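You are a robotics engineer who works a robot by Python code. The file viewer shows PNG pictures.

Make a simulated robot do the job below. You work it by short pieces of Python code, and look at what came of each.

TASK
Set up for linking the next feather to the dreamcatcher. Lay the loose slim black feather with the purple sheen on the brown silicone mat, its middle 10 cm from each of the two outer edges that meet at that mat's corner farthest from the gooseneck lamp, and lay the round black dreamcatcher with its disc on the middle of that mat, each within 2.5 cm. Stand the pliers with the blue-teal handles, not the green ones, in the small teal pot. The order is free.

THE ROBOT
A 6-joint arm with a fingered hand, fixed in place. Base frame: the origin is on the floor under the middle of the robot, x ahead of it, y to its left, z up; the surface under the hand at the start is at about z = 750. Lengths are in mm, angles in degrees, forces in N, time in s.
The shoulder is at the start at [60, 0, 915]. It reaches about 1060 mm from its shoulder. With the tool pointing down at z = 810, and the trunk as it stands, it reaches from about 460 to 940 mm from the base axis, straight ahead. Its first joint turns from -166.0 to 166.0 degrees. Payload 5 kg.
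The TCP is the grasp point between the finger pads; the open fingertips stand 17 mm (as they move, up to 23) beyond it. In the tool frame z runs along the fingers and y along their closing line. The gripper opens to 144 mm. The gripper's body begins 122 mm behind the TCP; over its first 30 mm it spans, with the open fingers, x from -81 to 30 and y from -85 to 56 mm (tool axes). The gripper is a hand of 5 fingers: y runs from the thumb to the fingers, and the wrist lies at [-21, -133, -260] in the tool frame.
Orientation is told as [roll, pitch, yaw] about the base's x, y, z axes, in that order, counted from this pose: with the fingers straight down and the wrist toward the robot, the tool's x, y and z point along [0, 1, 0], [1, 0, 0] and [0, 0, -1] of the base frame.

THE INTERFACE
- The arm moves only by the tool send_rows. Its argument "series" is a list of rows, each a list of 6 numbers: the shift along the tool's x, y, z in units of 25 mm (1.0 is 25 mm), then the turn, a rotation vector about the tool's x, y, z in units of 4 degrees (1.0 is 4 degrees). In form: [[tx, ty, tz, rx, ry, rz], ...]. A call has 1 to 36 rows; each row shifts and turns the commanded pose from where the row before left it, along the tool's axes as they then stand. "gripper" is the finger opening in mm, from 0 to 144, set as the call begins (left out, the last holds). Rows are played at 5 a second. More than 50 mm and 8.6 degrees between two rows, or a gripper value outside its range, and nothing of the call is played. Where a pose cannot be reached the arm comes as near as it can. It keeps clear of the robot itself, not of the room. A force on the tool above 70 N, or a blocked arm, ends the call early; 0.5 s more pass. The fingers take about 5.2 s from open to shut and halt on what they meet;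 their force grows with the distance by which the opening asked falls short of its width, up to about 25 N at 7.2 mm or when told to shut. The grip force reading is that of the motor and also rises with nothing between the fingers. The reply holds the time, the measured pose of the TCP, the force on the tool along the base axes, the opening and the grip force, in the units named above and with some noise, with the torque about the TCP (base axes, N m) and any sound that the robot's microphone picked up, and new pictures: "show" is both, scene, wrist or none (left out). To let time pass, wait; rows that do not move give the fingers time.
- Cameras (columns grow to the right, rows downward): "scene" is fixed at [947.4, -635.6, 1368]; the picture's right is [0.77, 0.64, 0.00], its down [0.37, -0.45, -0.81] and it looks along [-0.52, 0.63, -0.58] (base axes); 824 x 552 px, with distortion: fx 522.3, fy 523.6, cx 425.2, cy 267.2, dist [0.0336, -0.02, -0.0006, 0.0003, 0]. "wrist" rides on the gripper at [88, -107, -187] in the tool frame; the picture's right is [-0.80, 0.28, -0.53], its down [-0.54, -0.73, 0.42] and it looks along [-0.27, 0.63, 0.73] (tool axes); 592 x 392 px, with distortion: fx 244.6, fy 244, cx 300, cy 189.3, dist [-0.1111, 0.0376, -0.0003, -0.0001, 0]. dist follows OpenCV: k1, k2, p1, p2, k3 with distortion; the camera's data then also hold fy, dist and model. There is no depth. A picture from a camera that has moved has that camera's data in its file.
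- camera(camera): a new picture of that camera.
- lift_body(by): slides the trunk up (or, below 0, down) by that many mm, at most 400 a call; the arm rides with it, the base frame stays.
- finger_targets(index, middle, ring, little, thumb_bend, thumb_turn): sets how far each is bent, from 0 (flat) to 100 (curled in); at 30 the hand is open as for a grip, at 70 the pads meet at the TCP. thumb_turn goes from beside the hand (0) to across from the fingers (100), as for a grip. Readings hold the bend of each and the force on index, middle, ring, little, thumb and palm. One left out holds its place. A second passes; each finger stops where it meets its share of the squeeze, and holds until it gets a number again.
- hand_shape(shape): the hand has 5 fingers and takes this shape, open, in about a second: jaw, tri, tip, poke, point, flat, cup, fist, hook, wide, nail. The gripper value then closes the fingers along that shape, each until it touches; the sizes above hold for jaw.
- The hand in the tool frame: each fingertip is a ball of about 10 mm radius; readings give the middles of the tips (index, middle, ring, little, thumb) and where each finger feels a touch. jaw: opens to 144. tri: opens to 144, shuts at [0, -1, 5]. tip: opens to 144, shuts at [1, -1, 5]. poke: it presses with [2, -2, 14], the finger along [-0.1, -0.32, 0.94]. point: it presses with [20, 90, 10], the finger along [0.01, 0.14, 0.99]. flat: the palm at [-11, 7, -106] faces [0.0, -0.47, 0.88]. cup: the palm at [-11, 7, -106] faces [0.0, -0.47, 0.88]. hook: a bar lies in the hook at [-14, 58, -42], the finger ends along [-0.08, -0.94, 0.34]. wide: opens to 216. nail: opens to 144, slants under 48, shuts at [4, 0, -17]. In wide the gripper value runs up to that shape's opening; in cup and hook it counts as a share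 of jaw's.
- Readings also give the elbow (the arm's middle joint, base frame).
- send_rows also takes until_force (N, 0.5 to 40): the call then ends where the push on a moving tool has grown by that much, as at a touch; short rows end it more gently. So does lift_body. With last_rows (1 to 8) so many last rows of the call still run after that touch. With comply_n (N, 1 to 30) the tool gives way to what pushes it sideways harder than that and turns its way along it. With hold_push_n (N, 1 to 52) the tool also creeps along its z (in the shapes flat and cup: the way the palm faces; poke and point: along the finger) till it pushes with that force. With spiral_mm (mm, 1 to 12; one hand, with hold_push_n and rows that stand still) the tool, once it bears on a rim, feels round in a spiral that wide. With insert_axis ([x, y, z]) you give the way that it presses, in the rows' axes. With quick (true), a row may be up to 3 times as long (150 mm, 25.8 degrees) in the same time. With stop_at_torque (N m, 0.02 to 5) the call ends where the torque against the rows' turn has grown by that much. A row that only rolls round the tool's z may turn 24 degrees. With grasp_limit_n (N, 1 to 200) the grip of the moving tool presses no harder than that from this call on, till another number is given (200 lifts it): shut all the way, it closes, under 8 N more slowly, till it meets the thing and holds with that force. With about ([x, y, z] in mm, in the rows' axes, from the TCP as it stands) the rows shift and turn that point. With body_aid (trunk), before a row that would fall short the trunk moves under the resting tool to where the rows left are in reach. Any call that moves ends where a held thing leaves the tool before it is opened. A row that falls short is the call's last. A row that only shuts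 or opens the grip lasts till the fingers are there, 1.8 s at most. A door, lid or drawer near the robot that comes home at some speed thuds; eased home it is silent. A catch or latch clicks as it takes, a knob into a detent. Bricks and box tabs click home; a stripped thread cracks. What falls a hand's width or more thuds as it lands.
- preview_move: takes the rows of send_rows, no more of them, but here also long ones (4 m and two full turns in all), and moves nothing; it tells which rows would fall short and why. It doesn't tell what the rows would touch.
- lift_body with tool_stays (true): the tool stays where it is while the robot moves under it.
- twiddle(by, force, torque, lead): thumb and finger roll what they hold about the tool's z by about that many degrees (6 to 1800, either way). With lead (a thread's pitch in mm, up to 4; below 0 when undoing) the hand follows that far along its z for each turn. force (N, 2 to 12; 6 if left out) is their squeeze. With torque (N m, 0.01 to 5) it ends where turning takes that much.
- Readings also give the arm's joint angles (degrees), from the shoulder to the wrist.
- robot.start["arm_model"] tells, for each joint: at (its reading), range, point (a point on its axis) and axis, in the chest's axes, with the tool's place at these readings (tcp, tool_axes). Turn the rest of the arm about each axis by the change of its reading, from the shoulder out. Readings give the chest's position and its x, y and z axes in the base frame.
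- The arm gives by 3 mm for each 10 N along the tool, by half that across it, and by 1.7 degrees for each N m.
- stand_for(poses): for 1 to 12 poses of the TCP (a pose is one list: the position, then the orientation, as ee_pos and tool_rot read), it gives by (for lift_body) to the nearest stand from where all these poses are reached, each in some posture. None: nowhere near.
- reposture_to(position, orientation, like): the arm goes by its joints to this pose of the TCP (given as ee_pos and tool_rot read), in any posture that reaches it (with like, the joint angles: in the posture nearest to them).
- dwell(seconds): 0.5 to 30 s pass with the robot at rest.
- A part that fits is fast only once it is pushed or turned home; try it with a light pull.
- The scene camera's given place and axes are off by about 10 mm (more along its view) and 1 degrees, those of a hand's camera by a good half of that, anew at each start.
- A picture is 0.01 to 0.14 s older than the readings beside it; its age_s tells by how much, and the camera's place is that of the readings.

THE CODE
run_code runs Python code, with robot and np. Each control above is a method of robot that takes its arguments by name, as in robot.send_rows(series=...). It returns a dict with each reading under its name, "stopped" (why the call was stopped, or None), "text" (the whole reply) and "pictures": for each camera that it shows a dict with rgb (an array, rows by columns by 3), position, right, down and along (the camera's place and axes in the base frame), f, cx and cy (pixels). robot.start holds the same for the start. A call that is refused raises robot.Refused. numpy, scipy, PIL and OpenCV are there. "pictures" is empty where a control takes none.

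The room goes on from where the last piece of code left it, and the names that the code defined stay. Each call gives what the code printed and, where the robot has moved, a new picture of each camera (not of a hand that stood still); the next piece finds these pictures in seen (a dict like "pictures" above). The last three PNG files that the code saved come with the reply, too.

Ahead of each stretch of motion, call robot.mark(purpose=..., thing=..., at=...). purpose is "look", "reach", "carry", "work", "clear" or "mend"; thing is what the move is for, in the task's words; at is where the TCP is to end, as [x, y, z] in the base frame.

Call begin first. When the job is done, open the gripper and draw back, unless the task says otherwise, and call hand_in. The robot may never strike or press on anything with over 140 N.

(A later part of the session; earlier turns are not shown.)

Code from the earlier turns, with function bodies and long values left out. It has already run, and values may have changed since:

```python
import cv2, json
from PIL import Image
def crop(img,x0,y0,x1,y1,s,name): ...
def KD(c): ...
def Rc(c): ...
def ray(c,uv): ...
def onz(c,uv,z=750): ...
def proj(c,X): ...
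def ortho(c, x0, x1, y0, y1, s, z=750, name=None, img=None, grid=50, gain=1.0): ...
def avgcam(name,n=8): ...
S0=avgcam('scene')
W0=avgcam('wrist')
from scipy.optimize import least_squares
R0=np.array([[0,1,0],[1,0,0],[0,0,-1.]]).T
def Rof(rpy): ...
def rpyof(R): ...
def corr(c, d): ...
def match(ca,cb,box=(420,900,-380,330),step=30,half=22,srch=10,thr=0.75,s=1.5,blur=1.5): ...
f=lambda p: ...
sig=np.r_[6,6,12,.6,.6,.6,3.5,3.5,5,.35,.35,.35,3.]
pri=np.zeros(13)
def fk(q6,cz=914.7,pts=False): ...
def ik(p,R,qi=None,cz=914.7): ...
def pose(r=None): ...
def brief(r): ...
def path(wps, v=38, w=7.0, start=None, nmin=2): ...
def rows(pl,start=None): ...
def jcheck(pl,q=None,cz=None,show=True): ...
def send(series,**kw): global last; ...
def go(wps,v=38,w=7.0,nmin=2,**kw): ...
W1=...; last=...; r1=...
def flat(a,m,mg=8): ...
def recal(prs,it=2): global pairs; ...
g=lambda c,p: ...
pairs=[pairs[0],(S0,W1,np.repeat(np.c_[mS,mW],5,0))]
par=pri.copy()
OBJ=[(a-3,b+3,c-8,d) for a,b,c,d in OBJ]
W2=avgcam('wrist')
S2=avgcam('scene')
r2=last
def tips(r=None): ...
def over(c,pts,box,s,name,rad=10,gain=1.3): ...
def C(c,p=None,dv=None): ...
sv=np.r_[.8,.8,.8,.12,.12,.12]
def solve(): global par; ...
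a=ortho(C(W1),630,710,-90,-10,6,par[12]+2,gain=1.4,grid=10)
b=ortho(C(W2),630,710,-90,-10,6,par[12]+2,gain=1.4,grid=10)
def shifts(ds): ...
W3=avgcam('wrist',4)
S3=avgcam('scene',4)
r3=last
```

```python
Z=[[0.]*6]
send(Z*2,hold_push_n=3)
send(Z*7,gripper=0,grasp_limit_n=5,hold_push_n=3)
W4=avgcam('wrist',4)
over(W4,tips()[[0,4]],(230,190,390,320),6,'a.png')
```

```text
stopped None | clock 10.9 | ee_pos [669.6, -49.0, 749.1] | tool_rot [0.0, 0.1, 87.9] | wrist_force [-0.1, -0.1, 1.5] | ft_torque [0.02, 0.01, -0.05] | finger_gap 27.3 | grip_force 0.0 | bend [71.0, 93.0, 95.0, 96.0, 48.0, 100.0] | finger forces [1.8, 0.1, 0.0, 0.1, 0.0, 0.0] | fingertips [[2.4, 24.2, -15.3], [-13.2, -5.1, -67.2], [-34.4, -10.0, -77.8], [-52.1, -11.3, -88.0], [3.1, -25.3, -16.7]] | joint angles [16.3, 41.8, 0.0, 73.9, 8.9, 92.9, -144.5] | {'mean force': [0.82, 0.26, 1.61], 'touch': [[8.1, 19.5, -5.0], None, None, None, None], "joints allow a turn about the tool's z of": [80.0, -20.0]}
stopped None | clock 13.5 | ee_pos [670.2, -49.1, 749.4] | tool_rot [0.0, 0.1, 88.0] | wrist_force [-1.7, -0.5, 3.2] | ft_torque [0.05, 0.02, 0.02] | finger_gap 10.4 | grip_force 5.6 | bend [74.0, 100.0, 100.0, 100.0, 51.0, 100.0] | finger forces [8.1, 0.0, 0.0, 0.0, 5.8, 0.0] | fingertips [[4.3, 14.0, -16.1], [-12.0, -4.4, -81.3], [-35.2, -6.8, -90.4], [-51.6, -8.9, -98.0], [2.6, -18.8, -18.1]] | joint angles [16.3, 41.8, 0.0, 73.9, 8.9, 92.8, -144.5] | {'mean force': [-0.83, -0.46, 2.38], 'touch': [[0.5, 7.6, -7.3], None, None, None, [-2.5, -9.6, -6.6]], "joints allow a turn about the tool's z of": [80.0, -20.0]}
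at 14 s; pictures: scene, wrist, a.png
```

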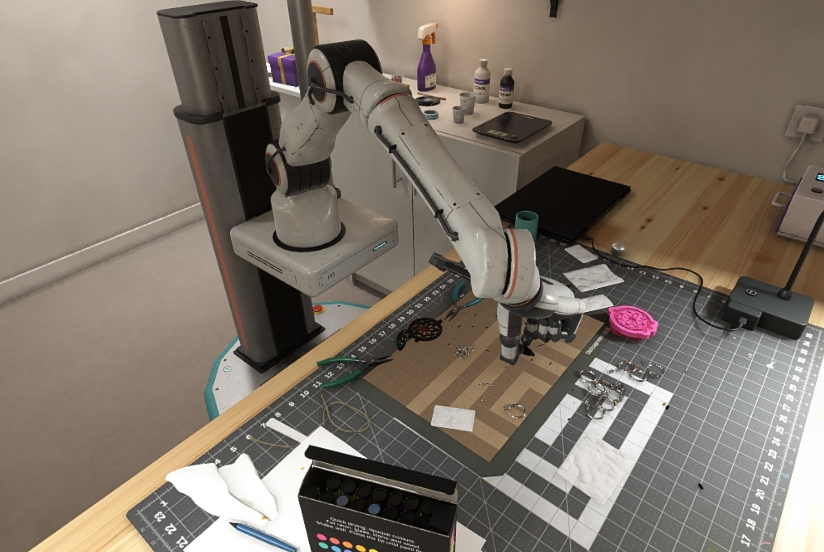

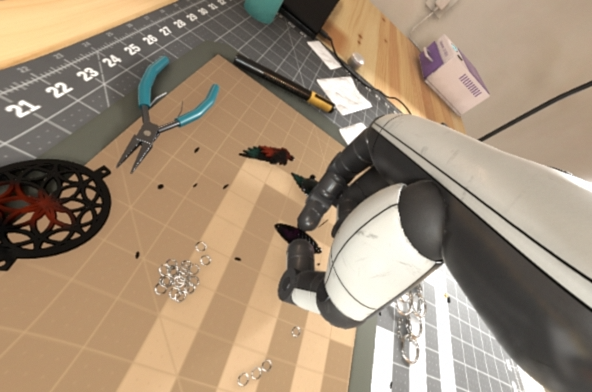

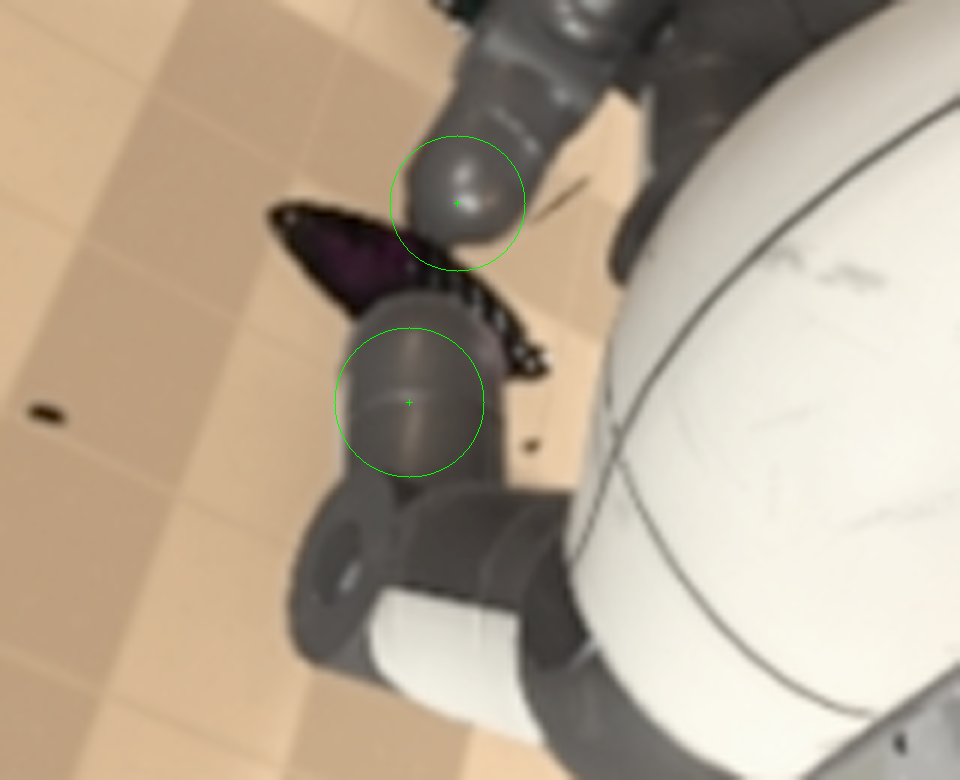

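```python
pri[12]=754.0; sig[12]=0.7
pairs.append((S0,W3,flat(S0,match(S0,W3,step=12,half=17,thr=0.72)))); solve()
o=ortho(C(S0),460,800,-320,160,3,par[12],name='a.png',gain=1.6,grid=20)
ortho(C(W0),460,800,-320,160,3,par[12],name='b.png',gain=1.2,grid=20)
print('lamp base',onz(C(S0),[[770,318]],754))
```

```text
par [ -3.15   9.75 -17.54  -1.09  -0.    -0.48   2.94   0.78   8.13  -0.12  -0.05  -0.15 754.14] med res 0.19
sd  [3.37 1.   3.99 0.02 0.19 0.13 1.08 1.12 1.65 0.14 0.11 0.18 0.69]
[[-0.33  0.48  0.47  0.02  0.11 -0.1 ]
 [ 0.01 -0.74  0.13 -0.06 -0.02  0.02]
 [ 0.18  0.29 -0.47 -0.05 -0.04  0.05]
 [ 0.29  0.01  0.08  0.08 -0.06  0.01]]
lamp base [[973.27320661 301.50191138 754.        ]]
at 14 s; pictures: a.png, b.png
```

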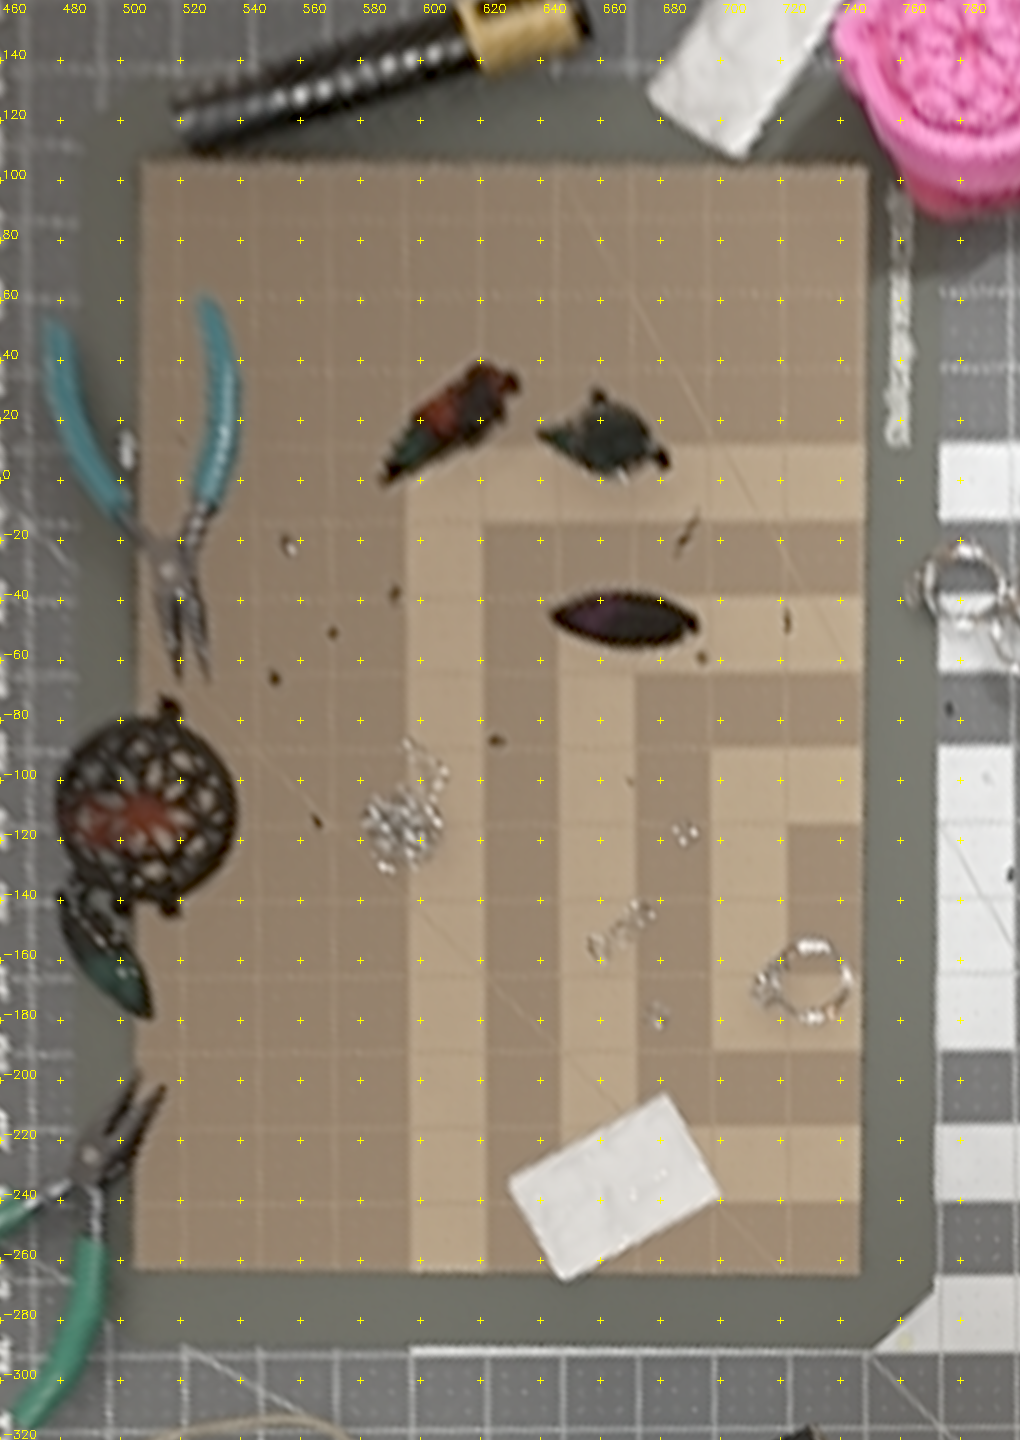

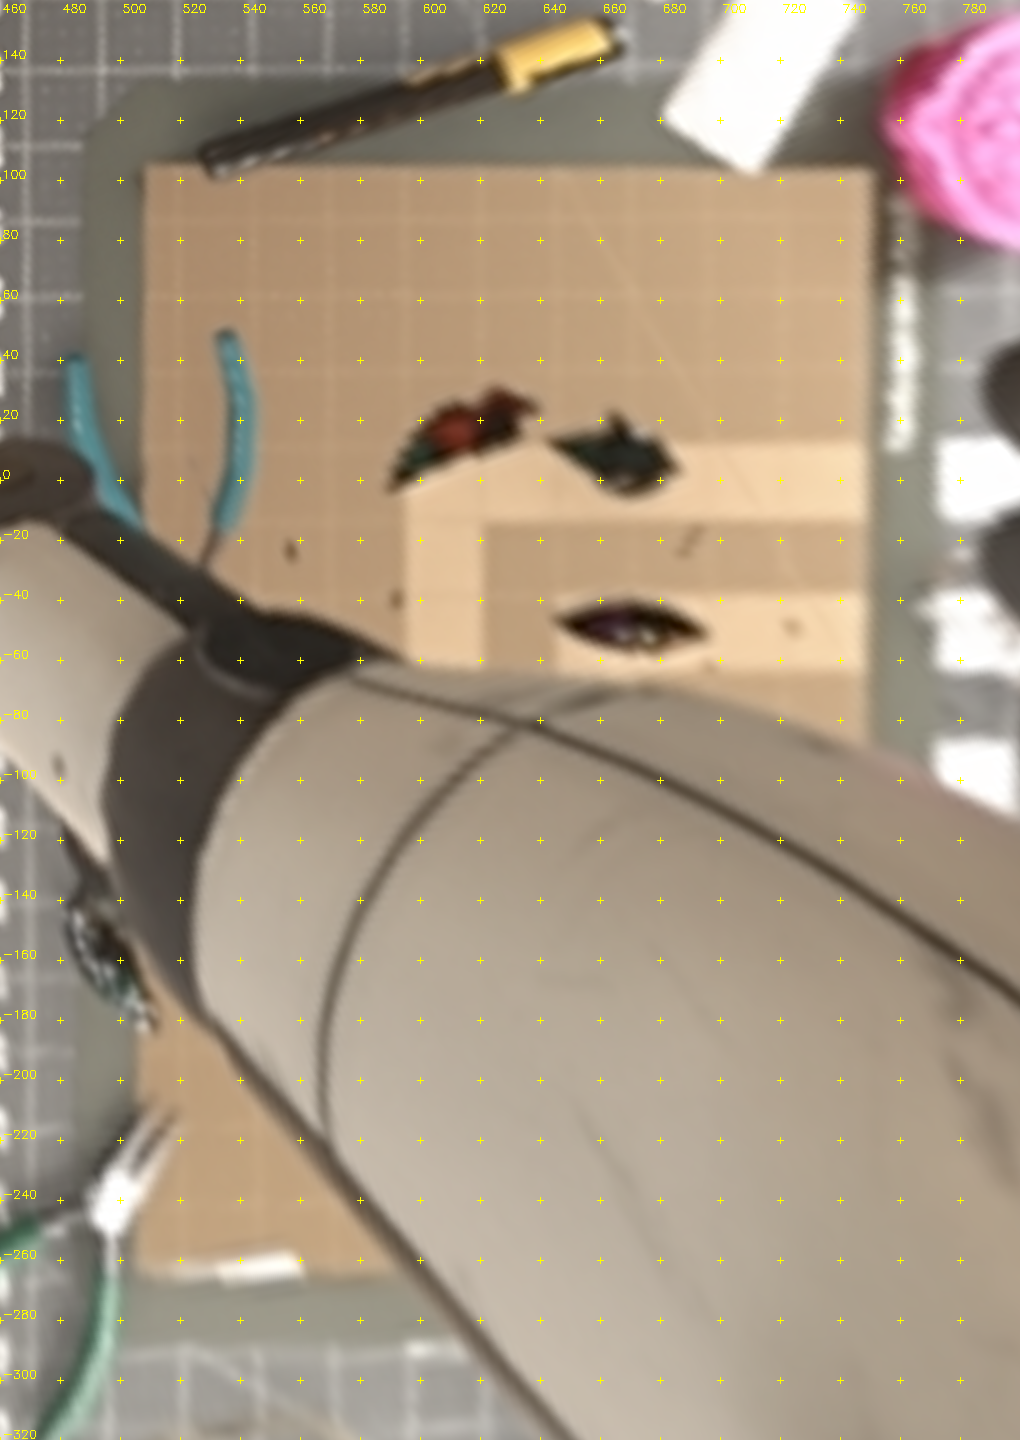

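```python
p,R=pose(); off=R.T@(np.array([668,-48.5,756])-p); print(off)
Rf=Rof([0,0,45]); tf=np.array([586,-188,756])-Rf@off; print(tf)
robot.mark(purpose='carry',thing='slim black feather with the purple sheen',at=[float(x) for x in tf])
pl=[(p+[0,0,z],R) for z in(6,14,22)]
pl+=path([(p+[-8,-12,36],Rof([0,0,84])),(tf+[10,16,34],Rof([0,0,50])),(tf+[0,0,9],Rf)],v=24,w=6,start=pl[-1])
jcheck(pl)
send(rows(pl))
W5=avgcam('wrist',4); r5=last
over(W5,tips()[[0,4]],(230,190,390,320),6,'a.png')
```

```text
[ 2.21959952  0.51133564 -6.6009025 ]
[ 587.20792497 -189.93106277  749.3990975 ]
n 13 maxerr 0.0 maxstep [2. 3. 4. 3. 4. 3.] min [  16.   24.   73.    7.   66. -144.] max [  34.   42.  101.   27.   95. -123.] end [  34.   24.  101.   27.   66. -123.]
stopped None | clock 17.5 | ee_pos [587.5, -192.7, 754.4] | tool_rot [0.0, -0.2, 45.2] | wrist_force [-0.2, 0.0, 0.0] | ft_torque [-0.01, -0.02, -0.03] | finger_gap 9.6 | grip_force 5.0 | bend [74.0, 100.0, 100.0, 100.0, 51.0, 100.0] | finger forces [4.1, 0.0, 0.0, 0.1, 3.9, 0.1] | fingertips [[3.5, 13.3, -14.9], [-12.0, -4.4, -81.3], [-35.2, -6.8, -90.4], [-51.6, -8.9, -98.0], [3.2, -17.9, -17.9]] | joint angles [34.1, 24.3, 0.0, 101.0, 27.6, 66.1, -124.1] | {'touch': [[-2.5, 6.4, -7.3], None, None, None, [-1.7, -9.8, -7.3]], "joints allow a turn about the tool's z of": [50.0, -50.0]}
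at 17 s; pictures: scene, wrist, a.png
```

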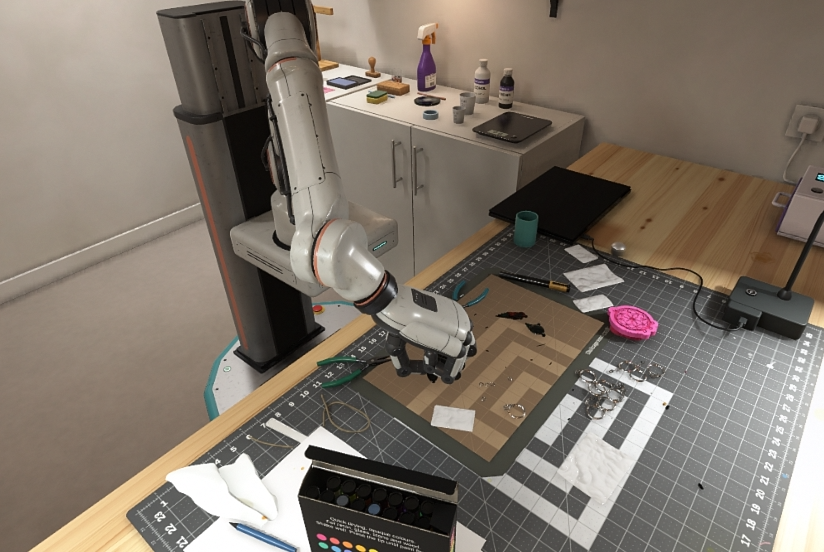

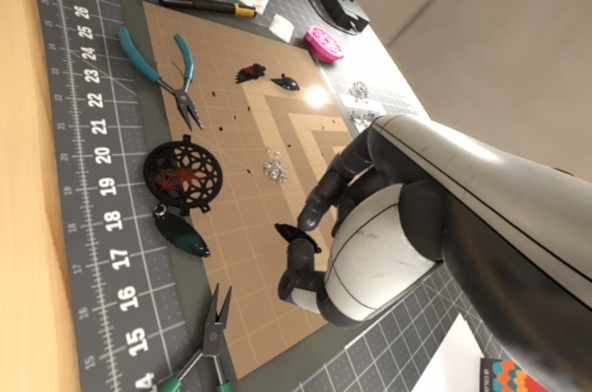

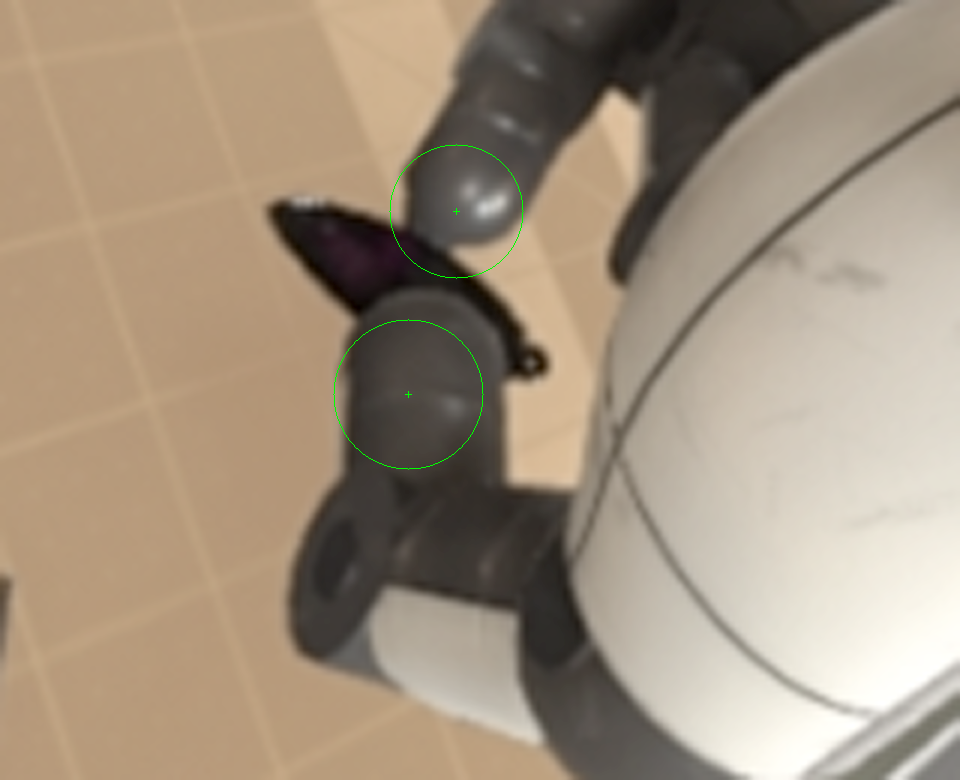

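```python
send(shifts([[0,1.2,-1.6],[0,1,-1.4]]+[[0,0,-1.1]]*6),until_force=2)
robot.mark(purpose='clear',thing='slim black feather with the purple sheen',at=last['ee_pos'])
send(Z,gripper=26)
W6=avgcam('wrist',8); r6=last
OBJ.append((555,620,-220,-160))
for a in(S0,W1): pairs.append((a,W6,flat(a,match(a,W6,step=12,half=17,thr=0.72,srch=7),mg=4))); print(len(pairs[-1][2]))
solve()
bx=(450,570,-200,80,4)
Image.fromarray(np.hstack([ortho(C(c),*bx,757,gain=1.7,grid=20) for c in(W6,W1,S0)])).save('a.png')
over(W6,[],(130,120,240,270),7,'b.png',gain=1.8)
over(W3,[],(0,40,230,280),4,'c.png',gain=1.8)
```

```text
stopped stopped in row 8: the force on the tool changed by as much as was asked; the commanded pose now lies on the row's line, as far along as the tool got | clock 19.5 | ee_pos [588.0, -189.2, 748.8] | tool_rot [-0.1, -0.1, 45.3] | wrist_force [0.2, 0.2, 0.0] | ft_torque [-0.01, 0.02, 0.01] | finger_gap 10.8 | grip_force 4.9 | bend [74.0, 100.0, 100.0, 100.0, 52.0, 100.0] | finger forces [4.3, 0.1, 0.0, 0.1, 4.1, 0.1] | fingertips [[5.5, 14.2, -17.7], [-12.0, -4.4, -81.3], [-35.2, -6.8, -90.4], [-51.6, -8.9, -98.0], [2.8, -18.9, -17.4]] | joint angles [33.6, 24.6, 0.0, 101.7, 28.4, 64.9, -124.3] | {'touch': [[-1.5, 7.5, -8.5], None, None, None, [-2.9, -10.0, -6.4]], "joints allow a turn about the tool's z of": [50.0, -50.0], 'stopped in row 8': "the force on the tool changed by as much as was asked; the commanded pose now lies on the row's line, as far along as the tool got"}
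stopped None | clock 21.0 | ee_pos [588.1, -189.2, 748.7] | tool_rot [-0.1, -0.1, 45.3] | wrist_force [0.4, 0.3, -0.8] | ft_torque [-0.02, -0.04, -0.01] | finger_gap 26.7 | grip_force 0.0 | bend [72.0, 93.0, 96.0, 97.0, 48.0, 100.0] | finger forces [0.0, 0.0, 0.0, 0.1, 0.1, 0.1] | fingertips [[4.3, 23.3, -16.3], [-11.2, -5.5, -67.4], [-35.6, -8.5, -80.9], [-50.8, -11.9, -88.3], [3.4, -24.8, -16.3]] | joint angles [33.6, 24.6, 0.0, 101.7, 28.3, 64.9, -124.3] | {'mean force': [0.08, 0.02, 0.16], "joints allow a turn about the tool's z of": [50.0, -50.0]}
106
63
par [ -4.78   9.75 -17.97  -1.1   -0.06  -0.52   2.51   0.59   7.76  -0.11  -0.06  -0.25 754.14] med res 0.22
sd  [2.68 0.87 3.07 0.02 0.15 0.11 0.95 0.91 1.28 0.11 0.1  0.14 0.69]
[[-0.1   0.72  0.3   0.05  0.08 -0.05]
 [ 0.13 -0.59  0.14 -0.06  0.01  0.06]
 [ 0.11  0.4  -0.54 -0.04 -0.03  0.09]
 [ 0.14  0.12 -0.05  0.09 -0.08  0.05]
 [-0.15 -0.63  0.34 -0.06  0.02 -0.17]]
at 21 s; pictures: scene, wrist, a.png, b.png, c.png
```

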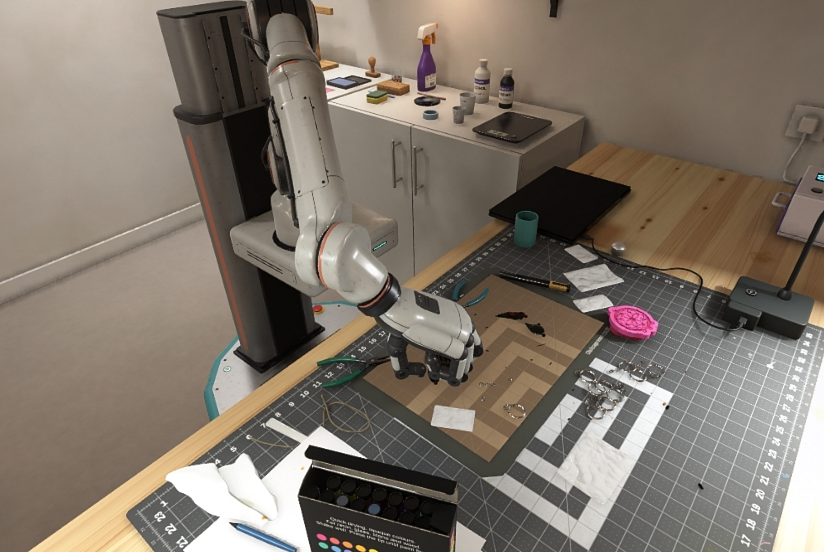

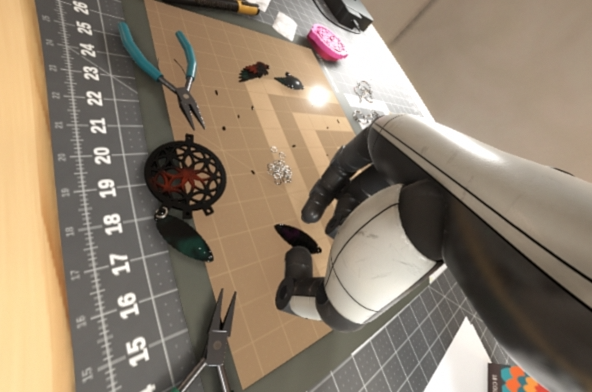

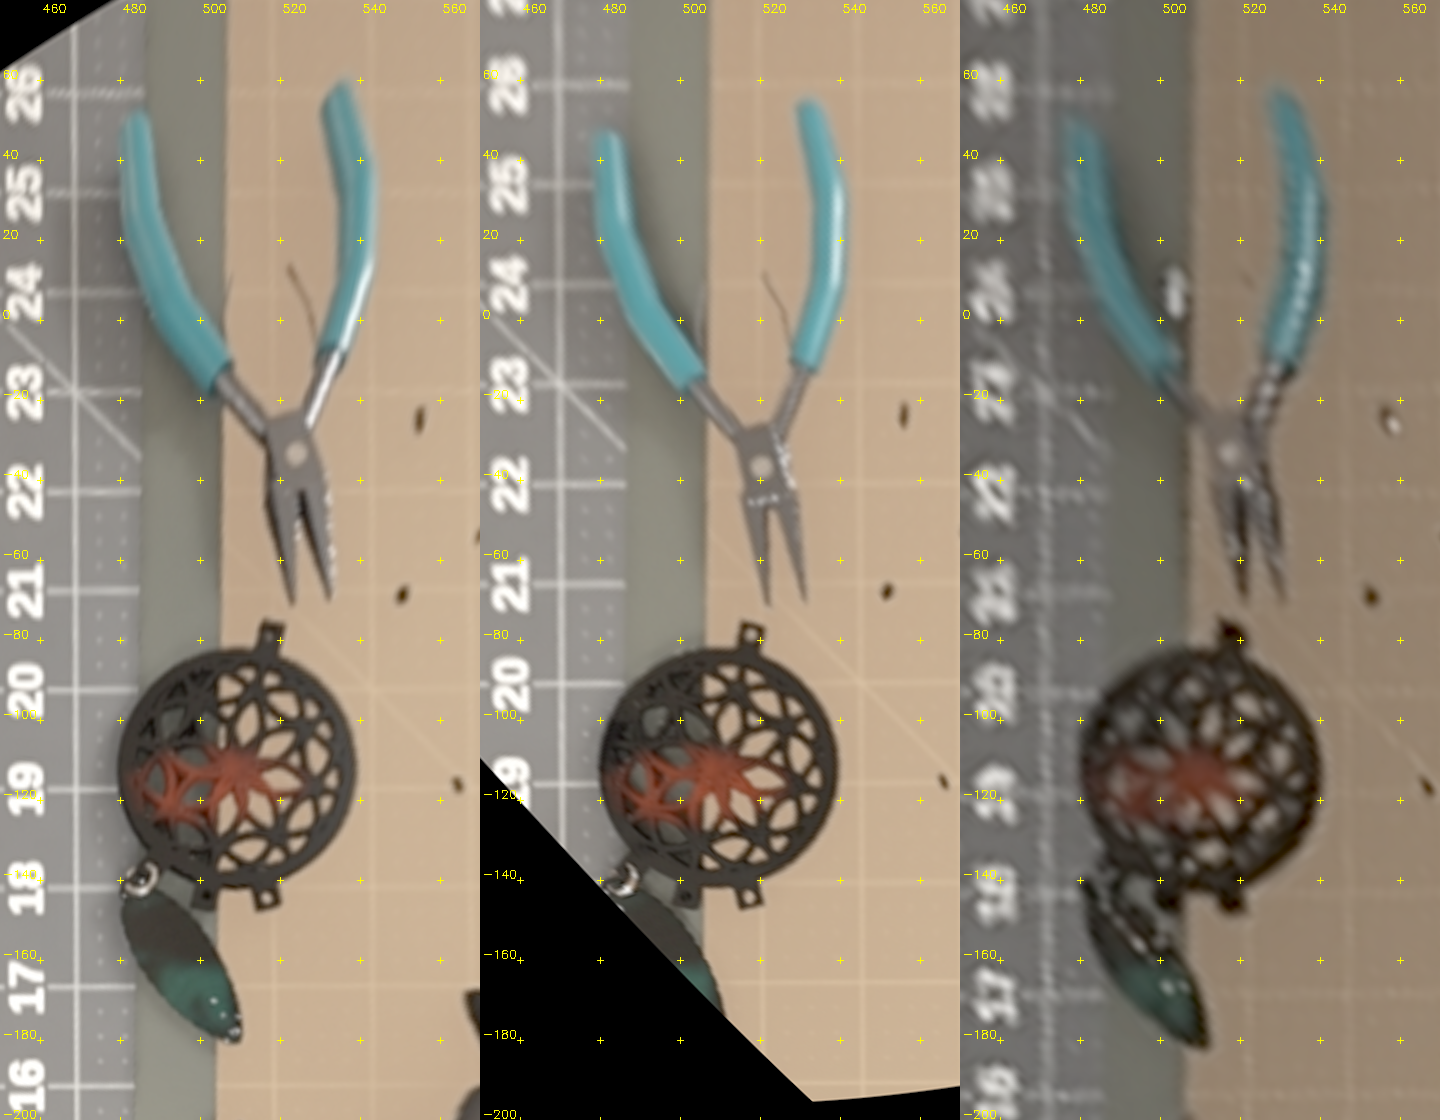

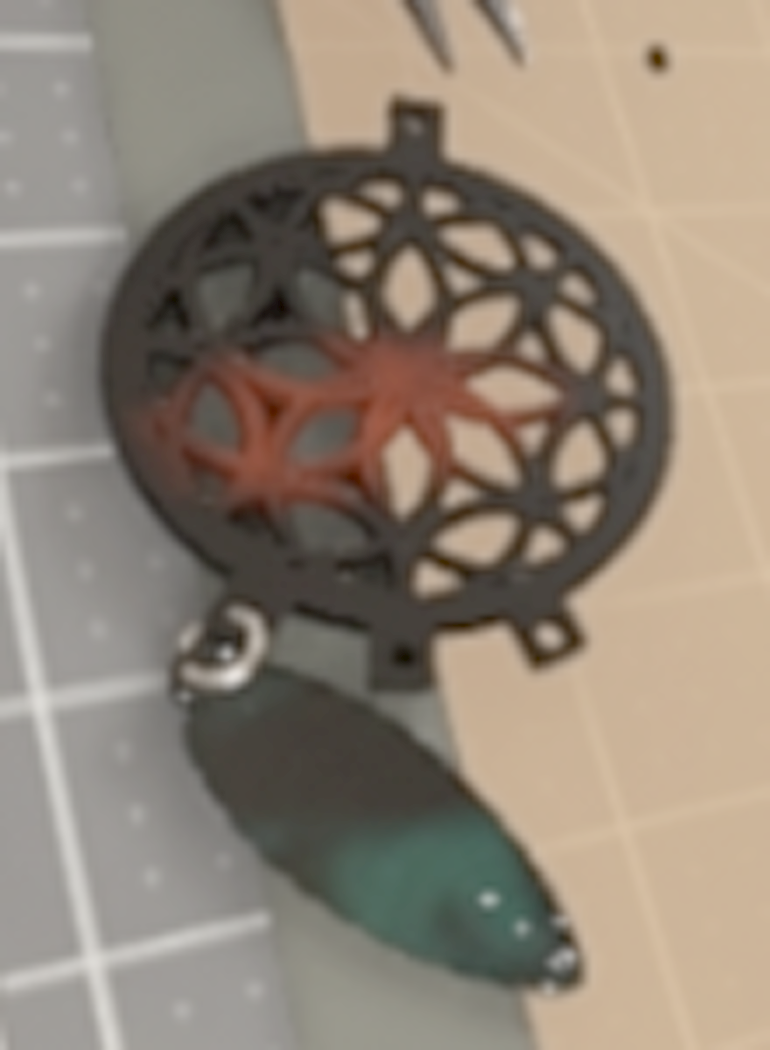

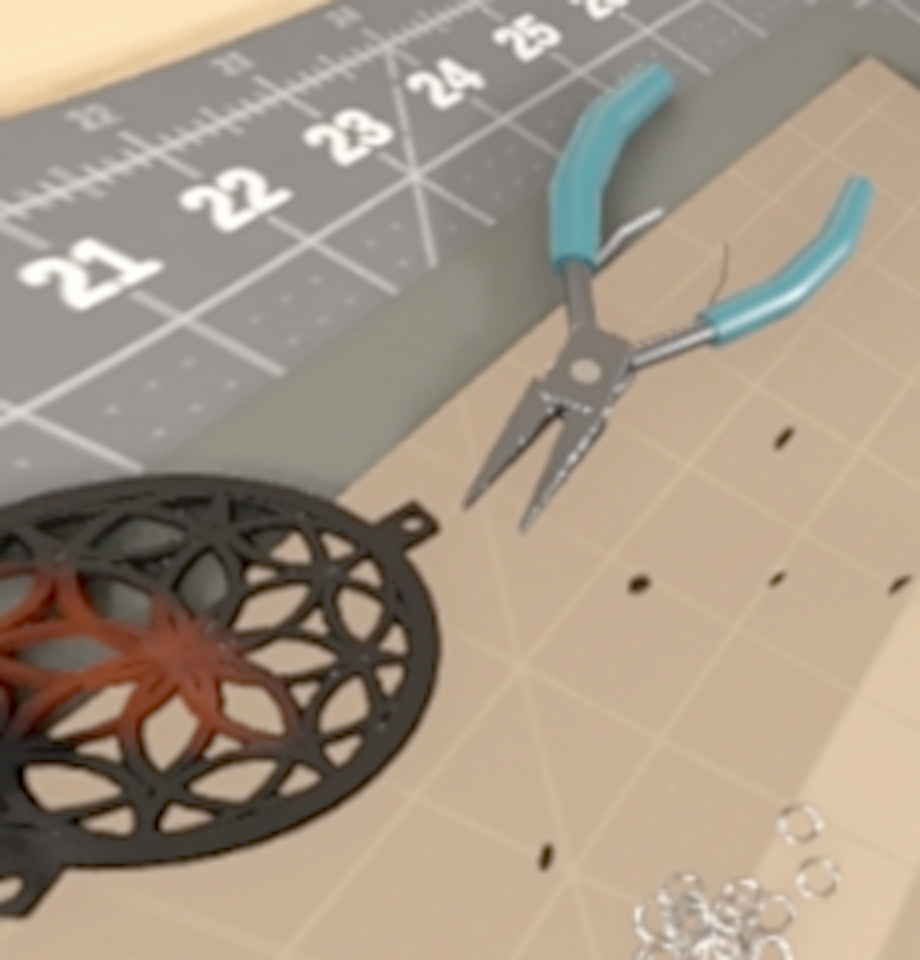

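```python
p,R=pose()
robot.mark(purpose='clear',thing='slim black feather with the purple sheen',at=[float(x) for x in p+[-6,6,32]])
go([(p+[0,0,16],R),(p+[-6,6,32],Rof([0,0,42]))],v=12,gripper=51); r51=last
robot.mark(purpose='reach',thing='round black dreamcatcher',at=[510,-115,755])
go([([522,-127,786],Rof([0,0,15])),([510.5,-115,777],Rof([0,0,10]))],v=24,gripper=60); r60=last
W7=avgcam('wrist',8); S7=avgcam('scene',8)
print(tips())
over(W7,tips()[[0,4]],(220,170,400,330),6,'a.png',gain=1.6)
over(S7,tips()[[0,4]],(370,280,490,400),8,'b.png',gain=1.6)
ortho(C(W7),450,600,-200,80,4,757,name='c.png',gain=1.6,grid=20)
```

```text
stopped None | clock 22.4 | ee_pos [581.0, -181.0, 779.7] | tool_rot [-0.2, -0.2, 41.6] | wrist_force [-0.5, -0.1, 0.2] | ft_torque [0.01, 0.01, 0.03] | finger_gap 50.4 | grip_force 0.2 | bend [64.0, 93.0, 95.0, 96.0, 46.0, 100.0] | finger forces [0.0, 0.1, 0.0, 0.1, 0.0, 0.0] | fingertips [[1.6, 36.6, -14.2], [-12.2, -6.6, -66.7], [-34.5, -9.8, -79.0], [-51.9, -11.5, -88.2], [0.3, -36.8, -15.0]] | joint angles [33.2, 19.6, 0.0, 103.9, 27.9, 64.4, -118.9] | {"joints allow a turn about the tool's z of": [50.0, -60.0]}
stopped None | clock 24.2 | ee_pos [511.0, -115.4, 778.9] | tool_rot [-0.3, 0.1, 10.0] | wrist_force [-0.4, 0.4, 0.8] | ft_torque [-0.05, -0.02, -0.02] | finger_gap 59.9 | grip_force 0.1 | bend [57.0, 93.0, 95.0, 96.0, 48.0, 100.0] | finger forces [0.0, 0.0, 0.1, 0.1, 0.0, 0.0] | fingertips [[0.1, 39.9, -4.8], [-12.2, -6.6, -66.7], [-34.5, -9.8, -79.0], [-51.9, -11.5, -88.2], [0.7, -42.1, -7.2]] | joint angles [26.1, -3.4, 0.0, 132.9, 40.7, 32.3, -84.1] | {"joints allow a turn about the tool's z of": [10.0, -90.0]}
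[[ 550.28028997 -108.34676346  783.62976469]
 [ 506.67286582 -128.196399    845.67438193]
 [ 507.40394554 -150.6457971   858.09654146]
 [ 508.75881646 -168.02616367  867.39047403]
 [ 469.42392732 -121.98191397  786.16970349]]
at 24 s; pictures: scene, wrist, a.png, b.png, c.png
```

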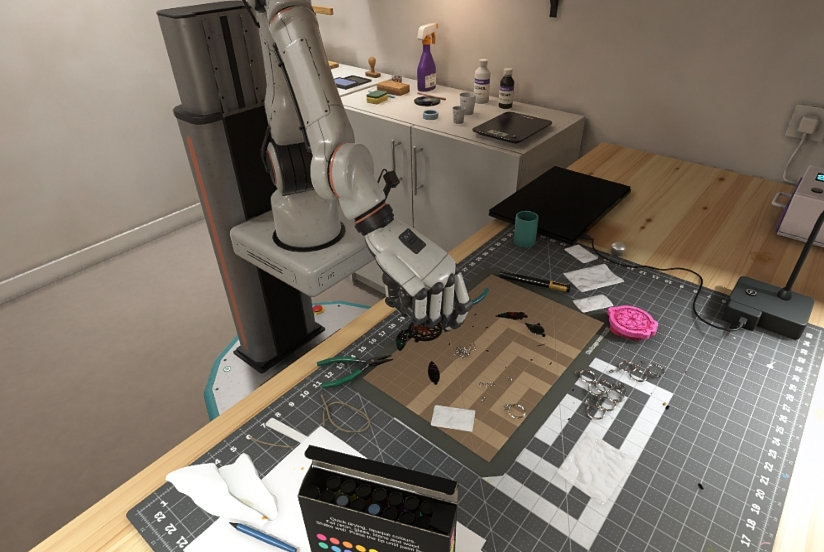

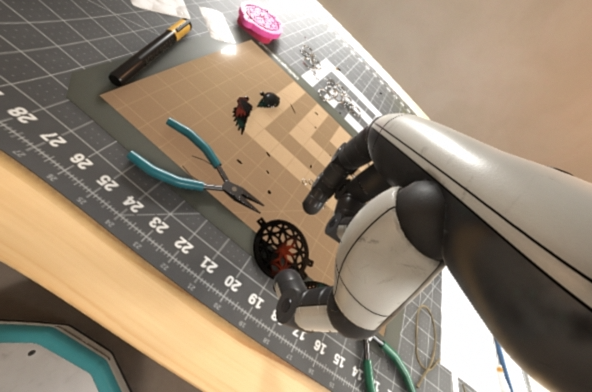

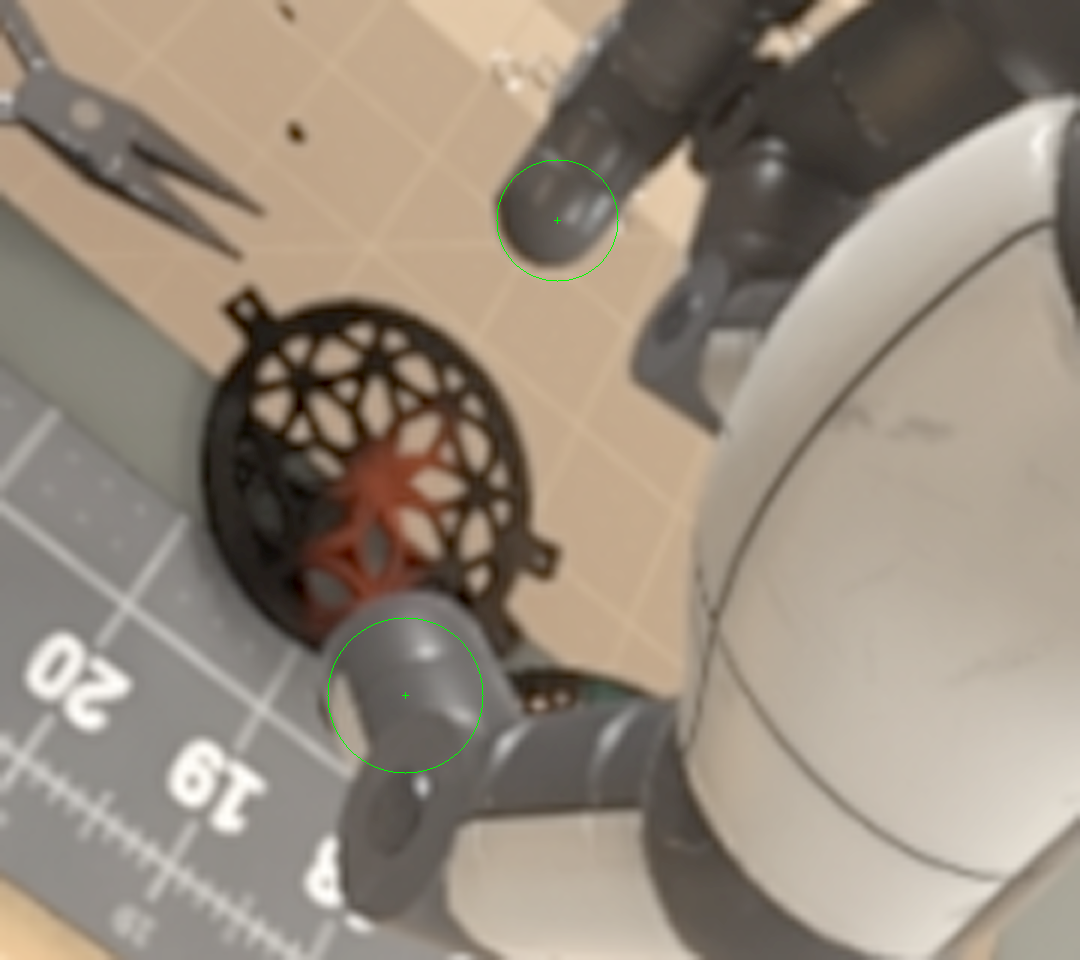

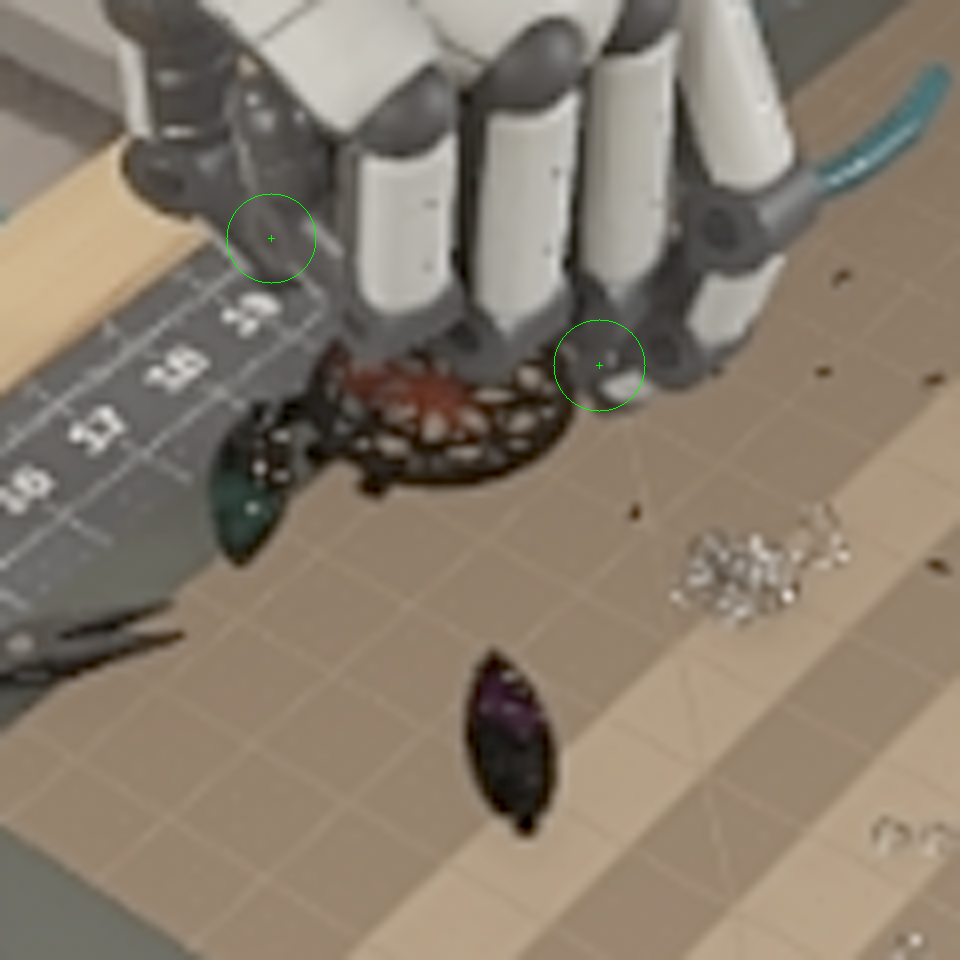

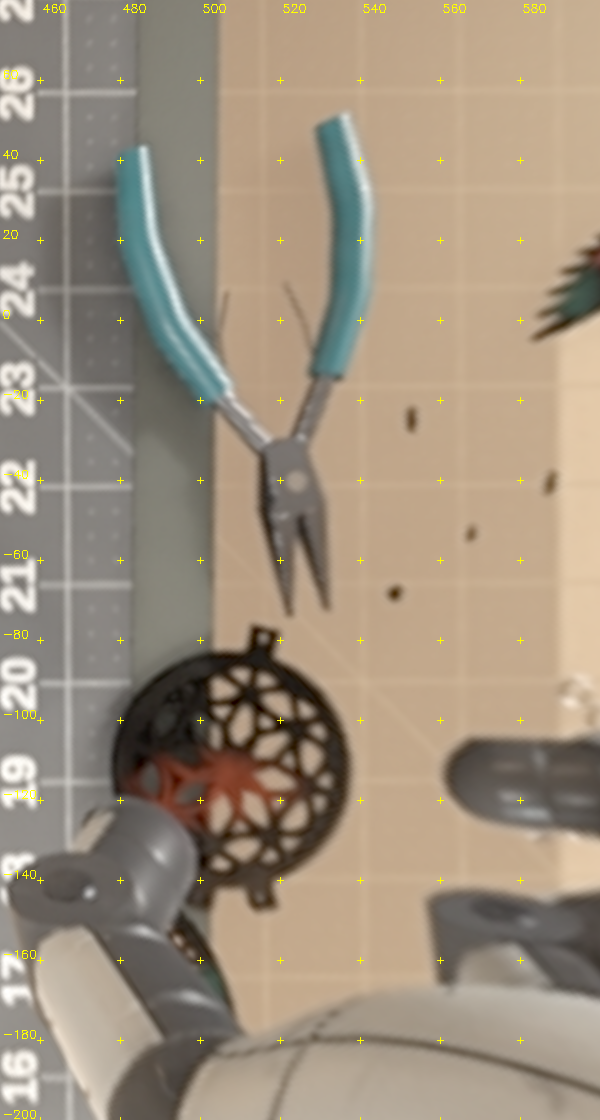

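```python
for a in(S0,W1,W6): pairs.append((a,W7,flat(a,match(a,W7,step=12,half=17,thr=0.72,srch=7),mg=4))); print(len(pairs[-1][2]))
solve()
def toolcam(c,r):
    # wrist camera in the tool frame
    o=dict(c); o.update(WT); o['dv']=np.zeros(6); return C(o)
acc=[]
for c,r in((W0,robot.start),(W1,r1),(W2,r2),(W3,r3),(W5,r5),(W6,r6),(W7,r60)):
    p,R=pose(r); acc.append(np.r_[[R.T@(c['position']-p)],Rc(c)@R])
acc=np.array(acc); print(acc[:,0].round(1)); m=acc.mean(0)
WT=dict(position=m[0],right=m[1],down=m[2],along=m[3])
def toolview(c,zt,half=50,s=6,gain=1.6):
    # columns = tool y, rows = -tool x
    t=toolcam(c,None); o=dict(t)
    for k in WT: o[k]=R0@t[k]
    return ortho(o,-half,half,-half,half,s,-zt,gain=gain,grid=10)
Image.fromarray(np.hstack([toolview(W6,-7.5),toolview(W7,778.9-756.5)])).save('a.png')
Image.fromarray(np.hstack([ortho(C(c),460,560,-160,-60,6,756.5,gain=1.6,grid=10) for c in(W7,W6)])).save('b.png')
```

```text
113
82
87
par [ -5.07   9.14 -18.64  -1.07  -0.06  -0.56   2.38   0.39   7.27  -0.09  -0.06  -0.3  754.12] med res 0.26
sd  [2.45 0.8  2.75 0.02 0.14 0.1  0.84 0.74 1.11 0.1  0.09 0.13 0.69]
[[ 0.01  1.16  0.54  0.03  0.06 -0.04]
 [ 0.21 -0.51  0.32 -0.04  0.03  0.08]
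 [ 0.06  0.5  -0.4  -0.02 -0.03  0.11]
 [ 0.03  0.19  0.06  0.12 -0.08  0.08]
 [-0.47 -0.44  0.13 -0.01 -0.06 -0.14]
 [ 0.29 -0.88 -0.45 -0.09  0.08 -0.13]]
[[  86.8 -106.5 -187.3]
 [  86.4 -108.3 -187. ]
 [  86.1 -107.5 -188.6]
 [  85.7 -108.  -187.4]
 [  87.6 -106.7 -188.2]
 [  88.  -106.3 -186.7]
 [  87.1 -107.5 -185.4]]
at 24 s; pictures: a.png, b.png
```

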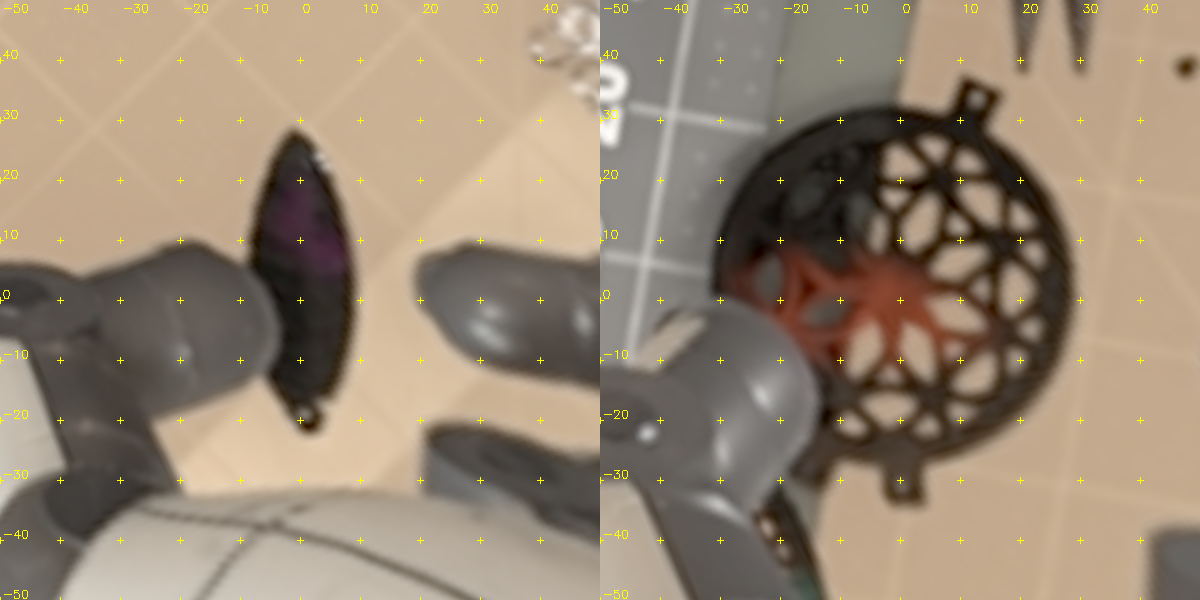

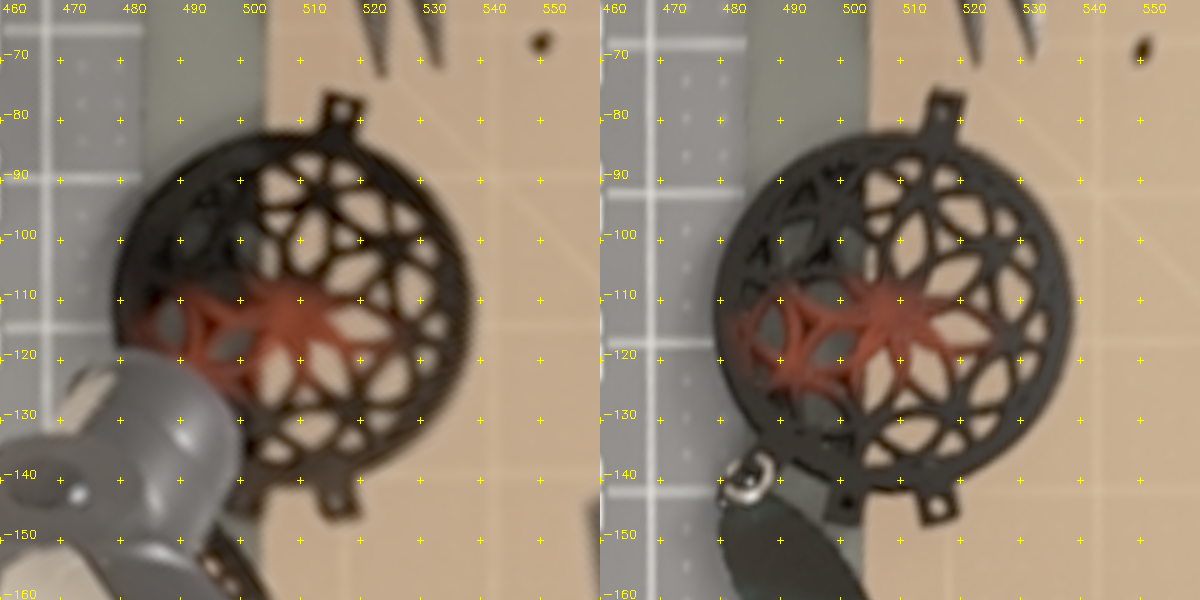

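```python
def tsh(ds): return [[d[0]/25,d[1]/25,d[2]/25,0,0,0] for d in ds]
send(tsh([[.7,-1,5],[.7,-1,5],[0,0,5],[0,0,3]]+[[0,0,1.6]]*9),until_force=2.5,gripper=57)
W8=avgcam('wrist',4); S8=avgcam('scene',4)
print(tips())
over(W8,tips()[[0,4]],(220,170,400,330),6,'a.png',gain=1.6)
over(S8,tips()[[0,4]],(370,280,490,400),8,'b.png',gain=1.6)
Image.fromarray(toolview(W8,last['ee_pos'][2]-756.5)).save('c.png')
```

```text
stopped stopped in row 8: the force on the tool changed by as much as was asked; the commanded pose now lies on the row's line, as far along as the tool got | clock 26.4 | ee_pos [508.0, -115.1, 756.1] | tool_rot [-0.2, 0.1, 10.3] | wrist_force [-0.6, -0.2, 1.4] | ft_torque [0.0, -0.03, 0.02] | finger_gap 56.9 | grip_force 0.0 | bend [60.0, 93.0, 95.0, 96.0, 48.0, 100.0] | finger forces [1.0, 0.0, 0.0, 0.0, 0.0, 0.0] | fingertips [[1.2, 37.5, -8.2], [-12.2, -6.6, -66.7], [-36.4, -9.7, -79.0], [-51.5, -11.2, -87.6], [0.5, -40.7, -8.4]] | joint angles [26.4, -1.4, 0.0, 134.3, 46.6, 30.1, -89.9] | {'touch': [[4.4, 36.4, 4.0], None, None, None, None], "joints allow a turn about the tool's z of": [10.0, -90.0], 'stopped in row 8': "the force on the tool changed by as much as was asked; the commanded pose now lies on the row's line, as far along as the tool got"}
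[[ 544.69002724 -107.18355258  764.23029896]
 [ 503.76072233 -128.03351456  822.8535971 ]
 [ 505.05126024 -152.35156554  835.24338758]
 [ 506.28482272 -167.44410596  843.89864884]
 [ 467.87571806 -121.85382978  764.56922557]]
at 27 s; pictures: scene, wrist, a.png, b.png, c.png
```

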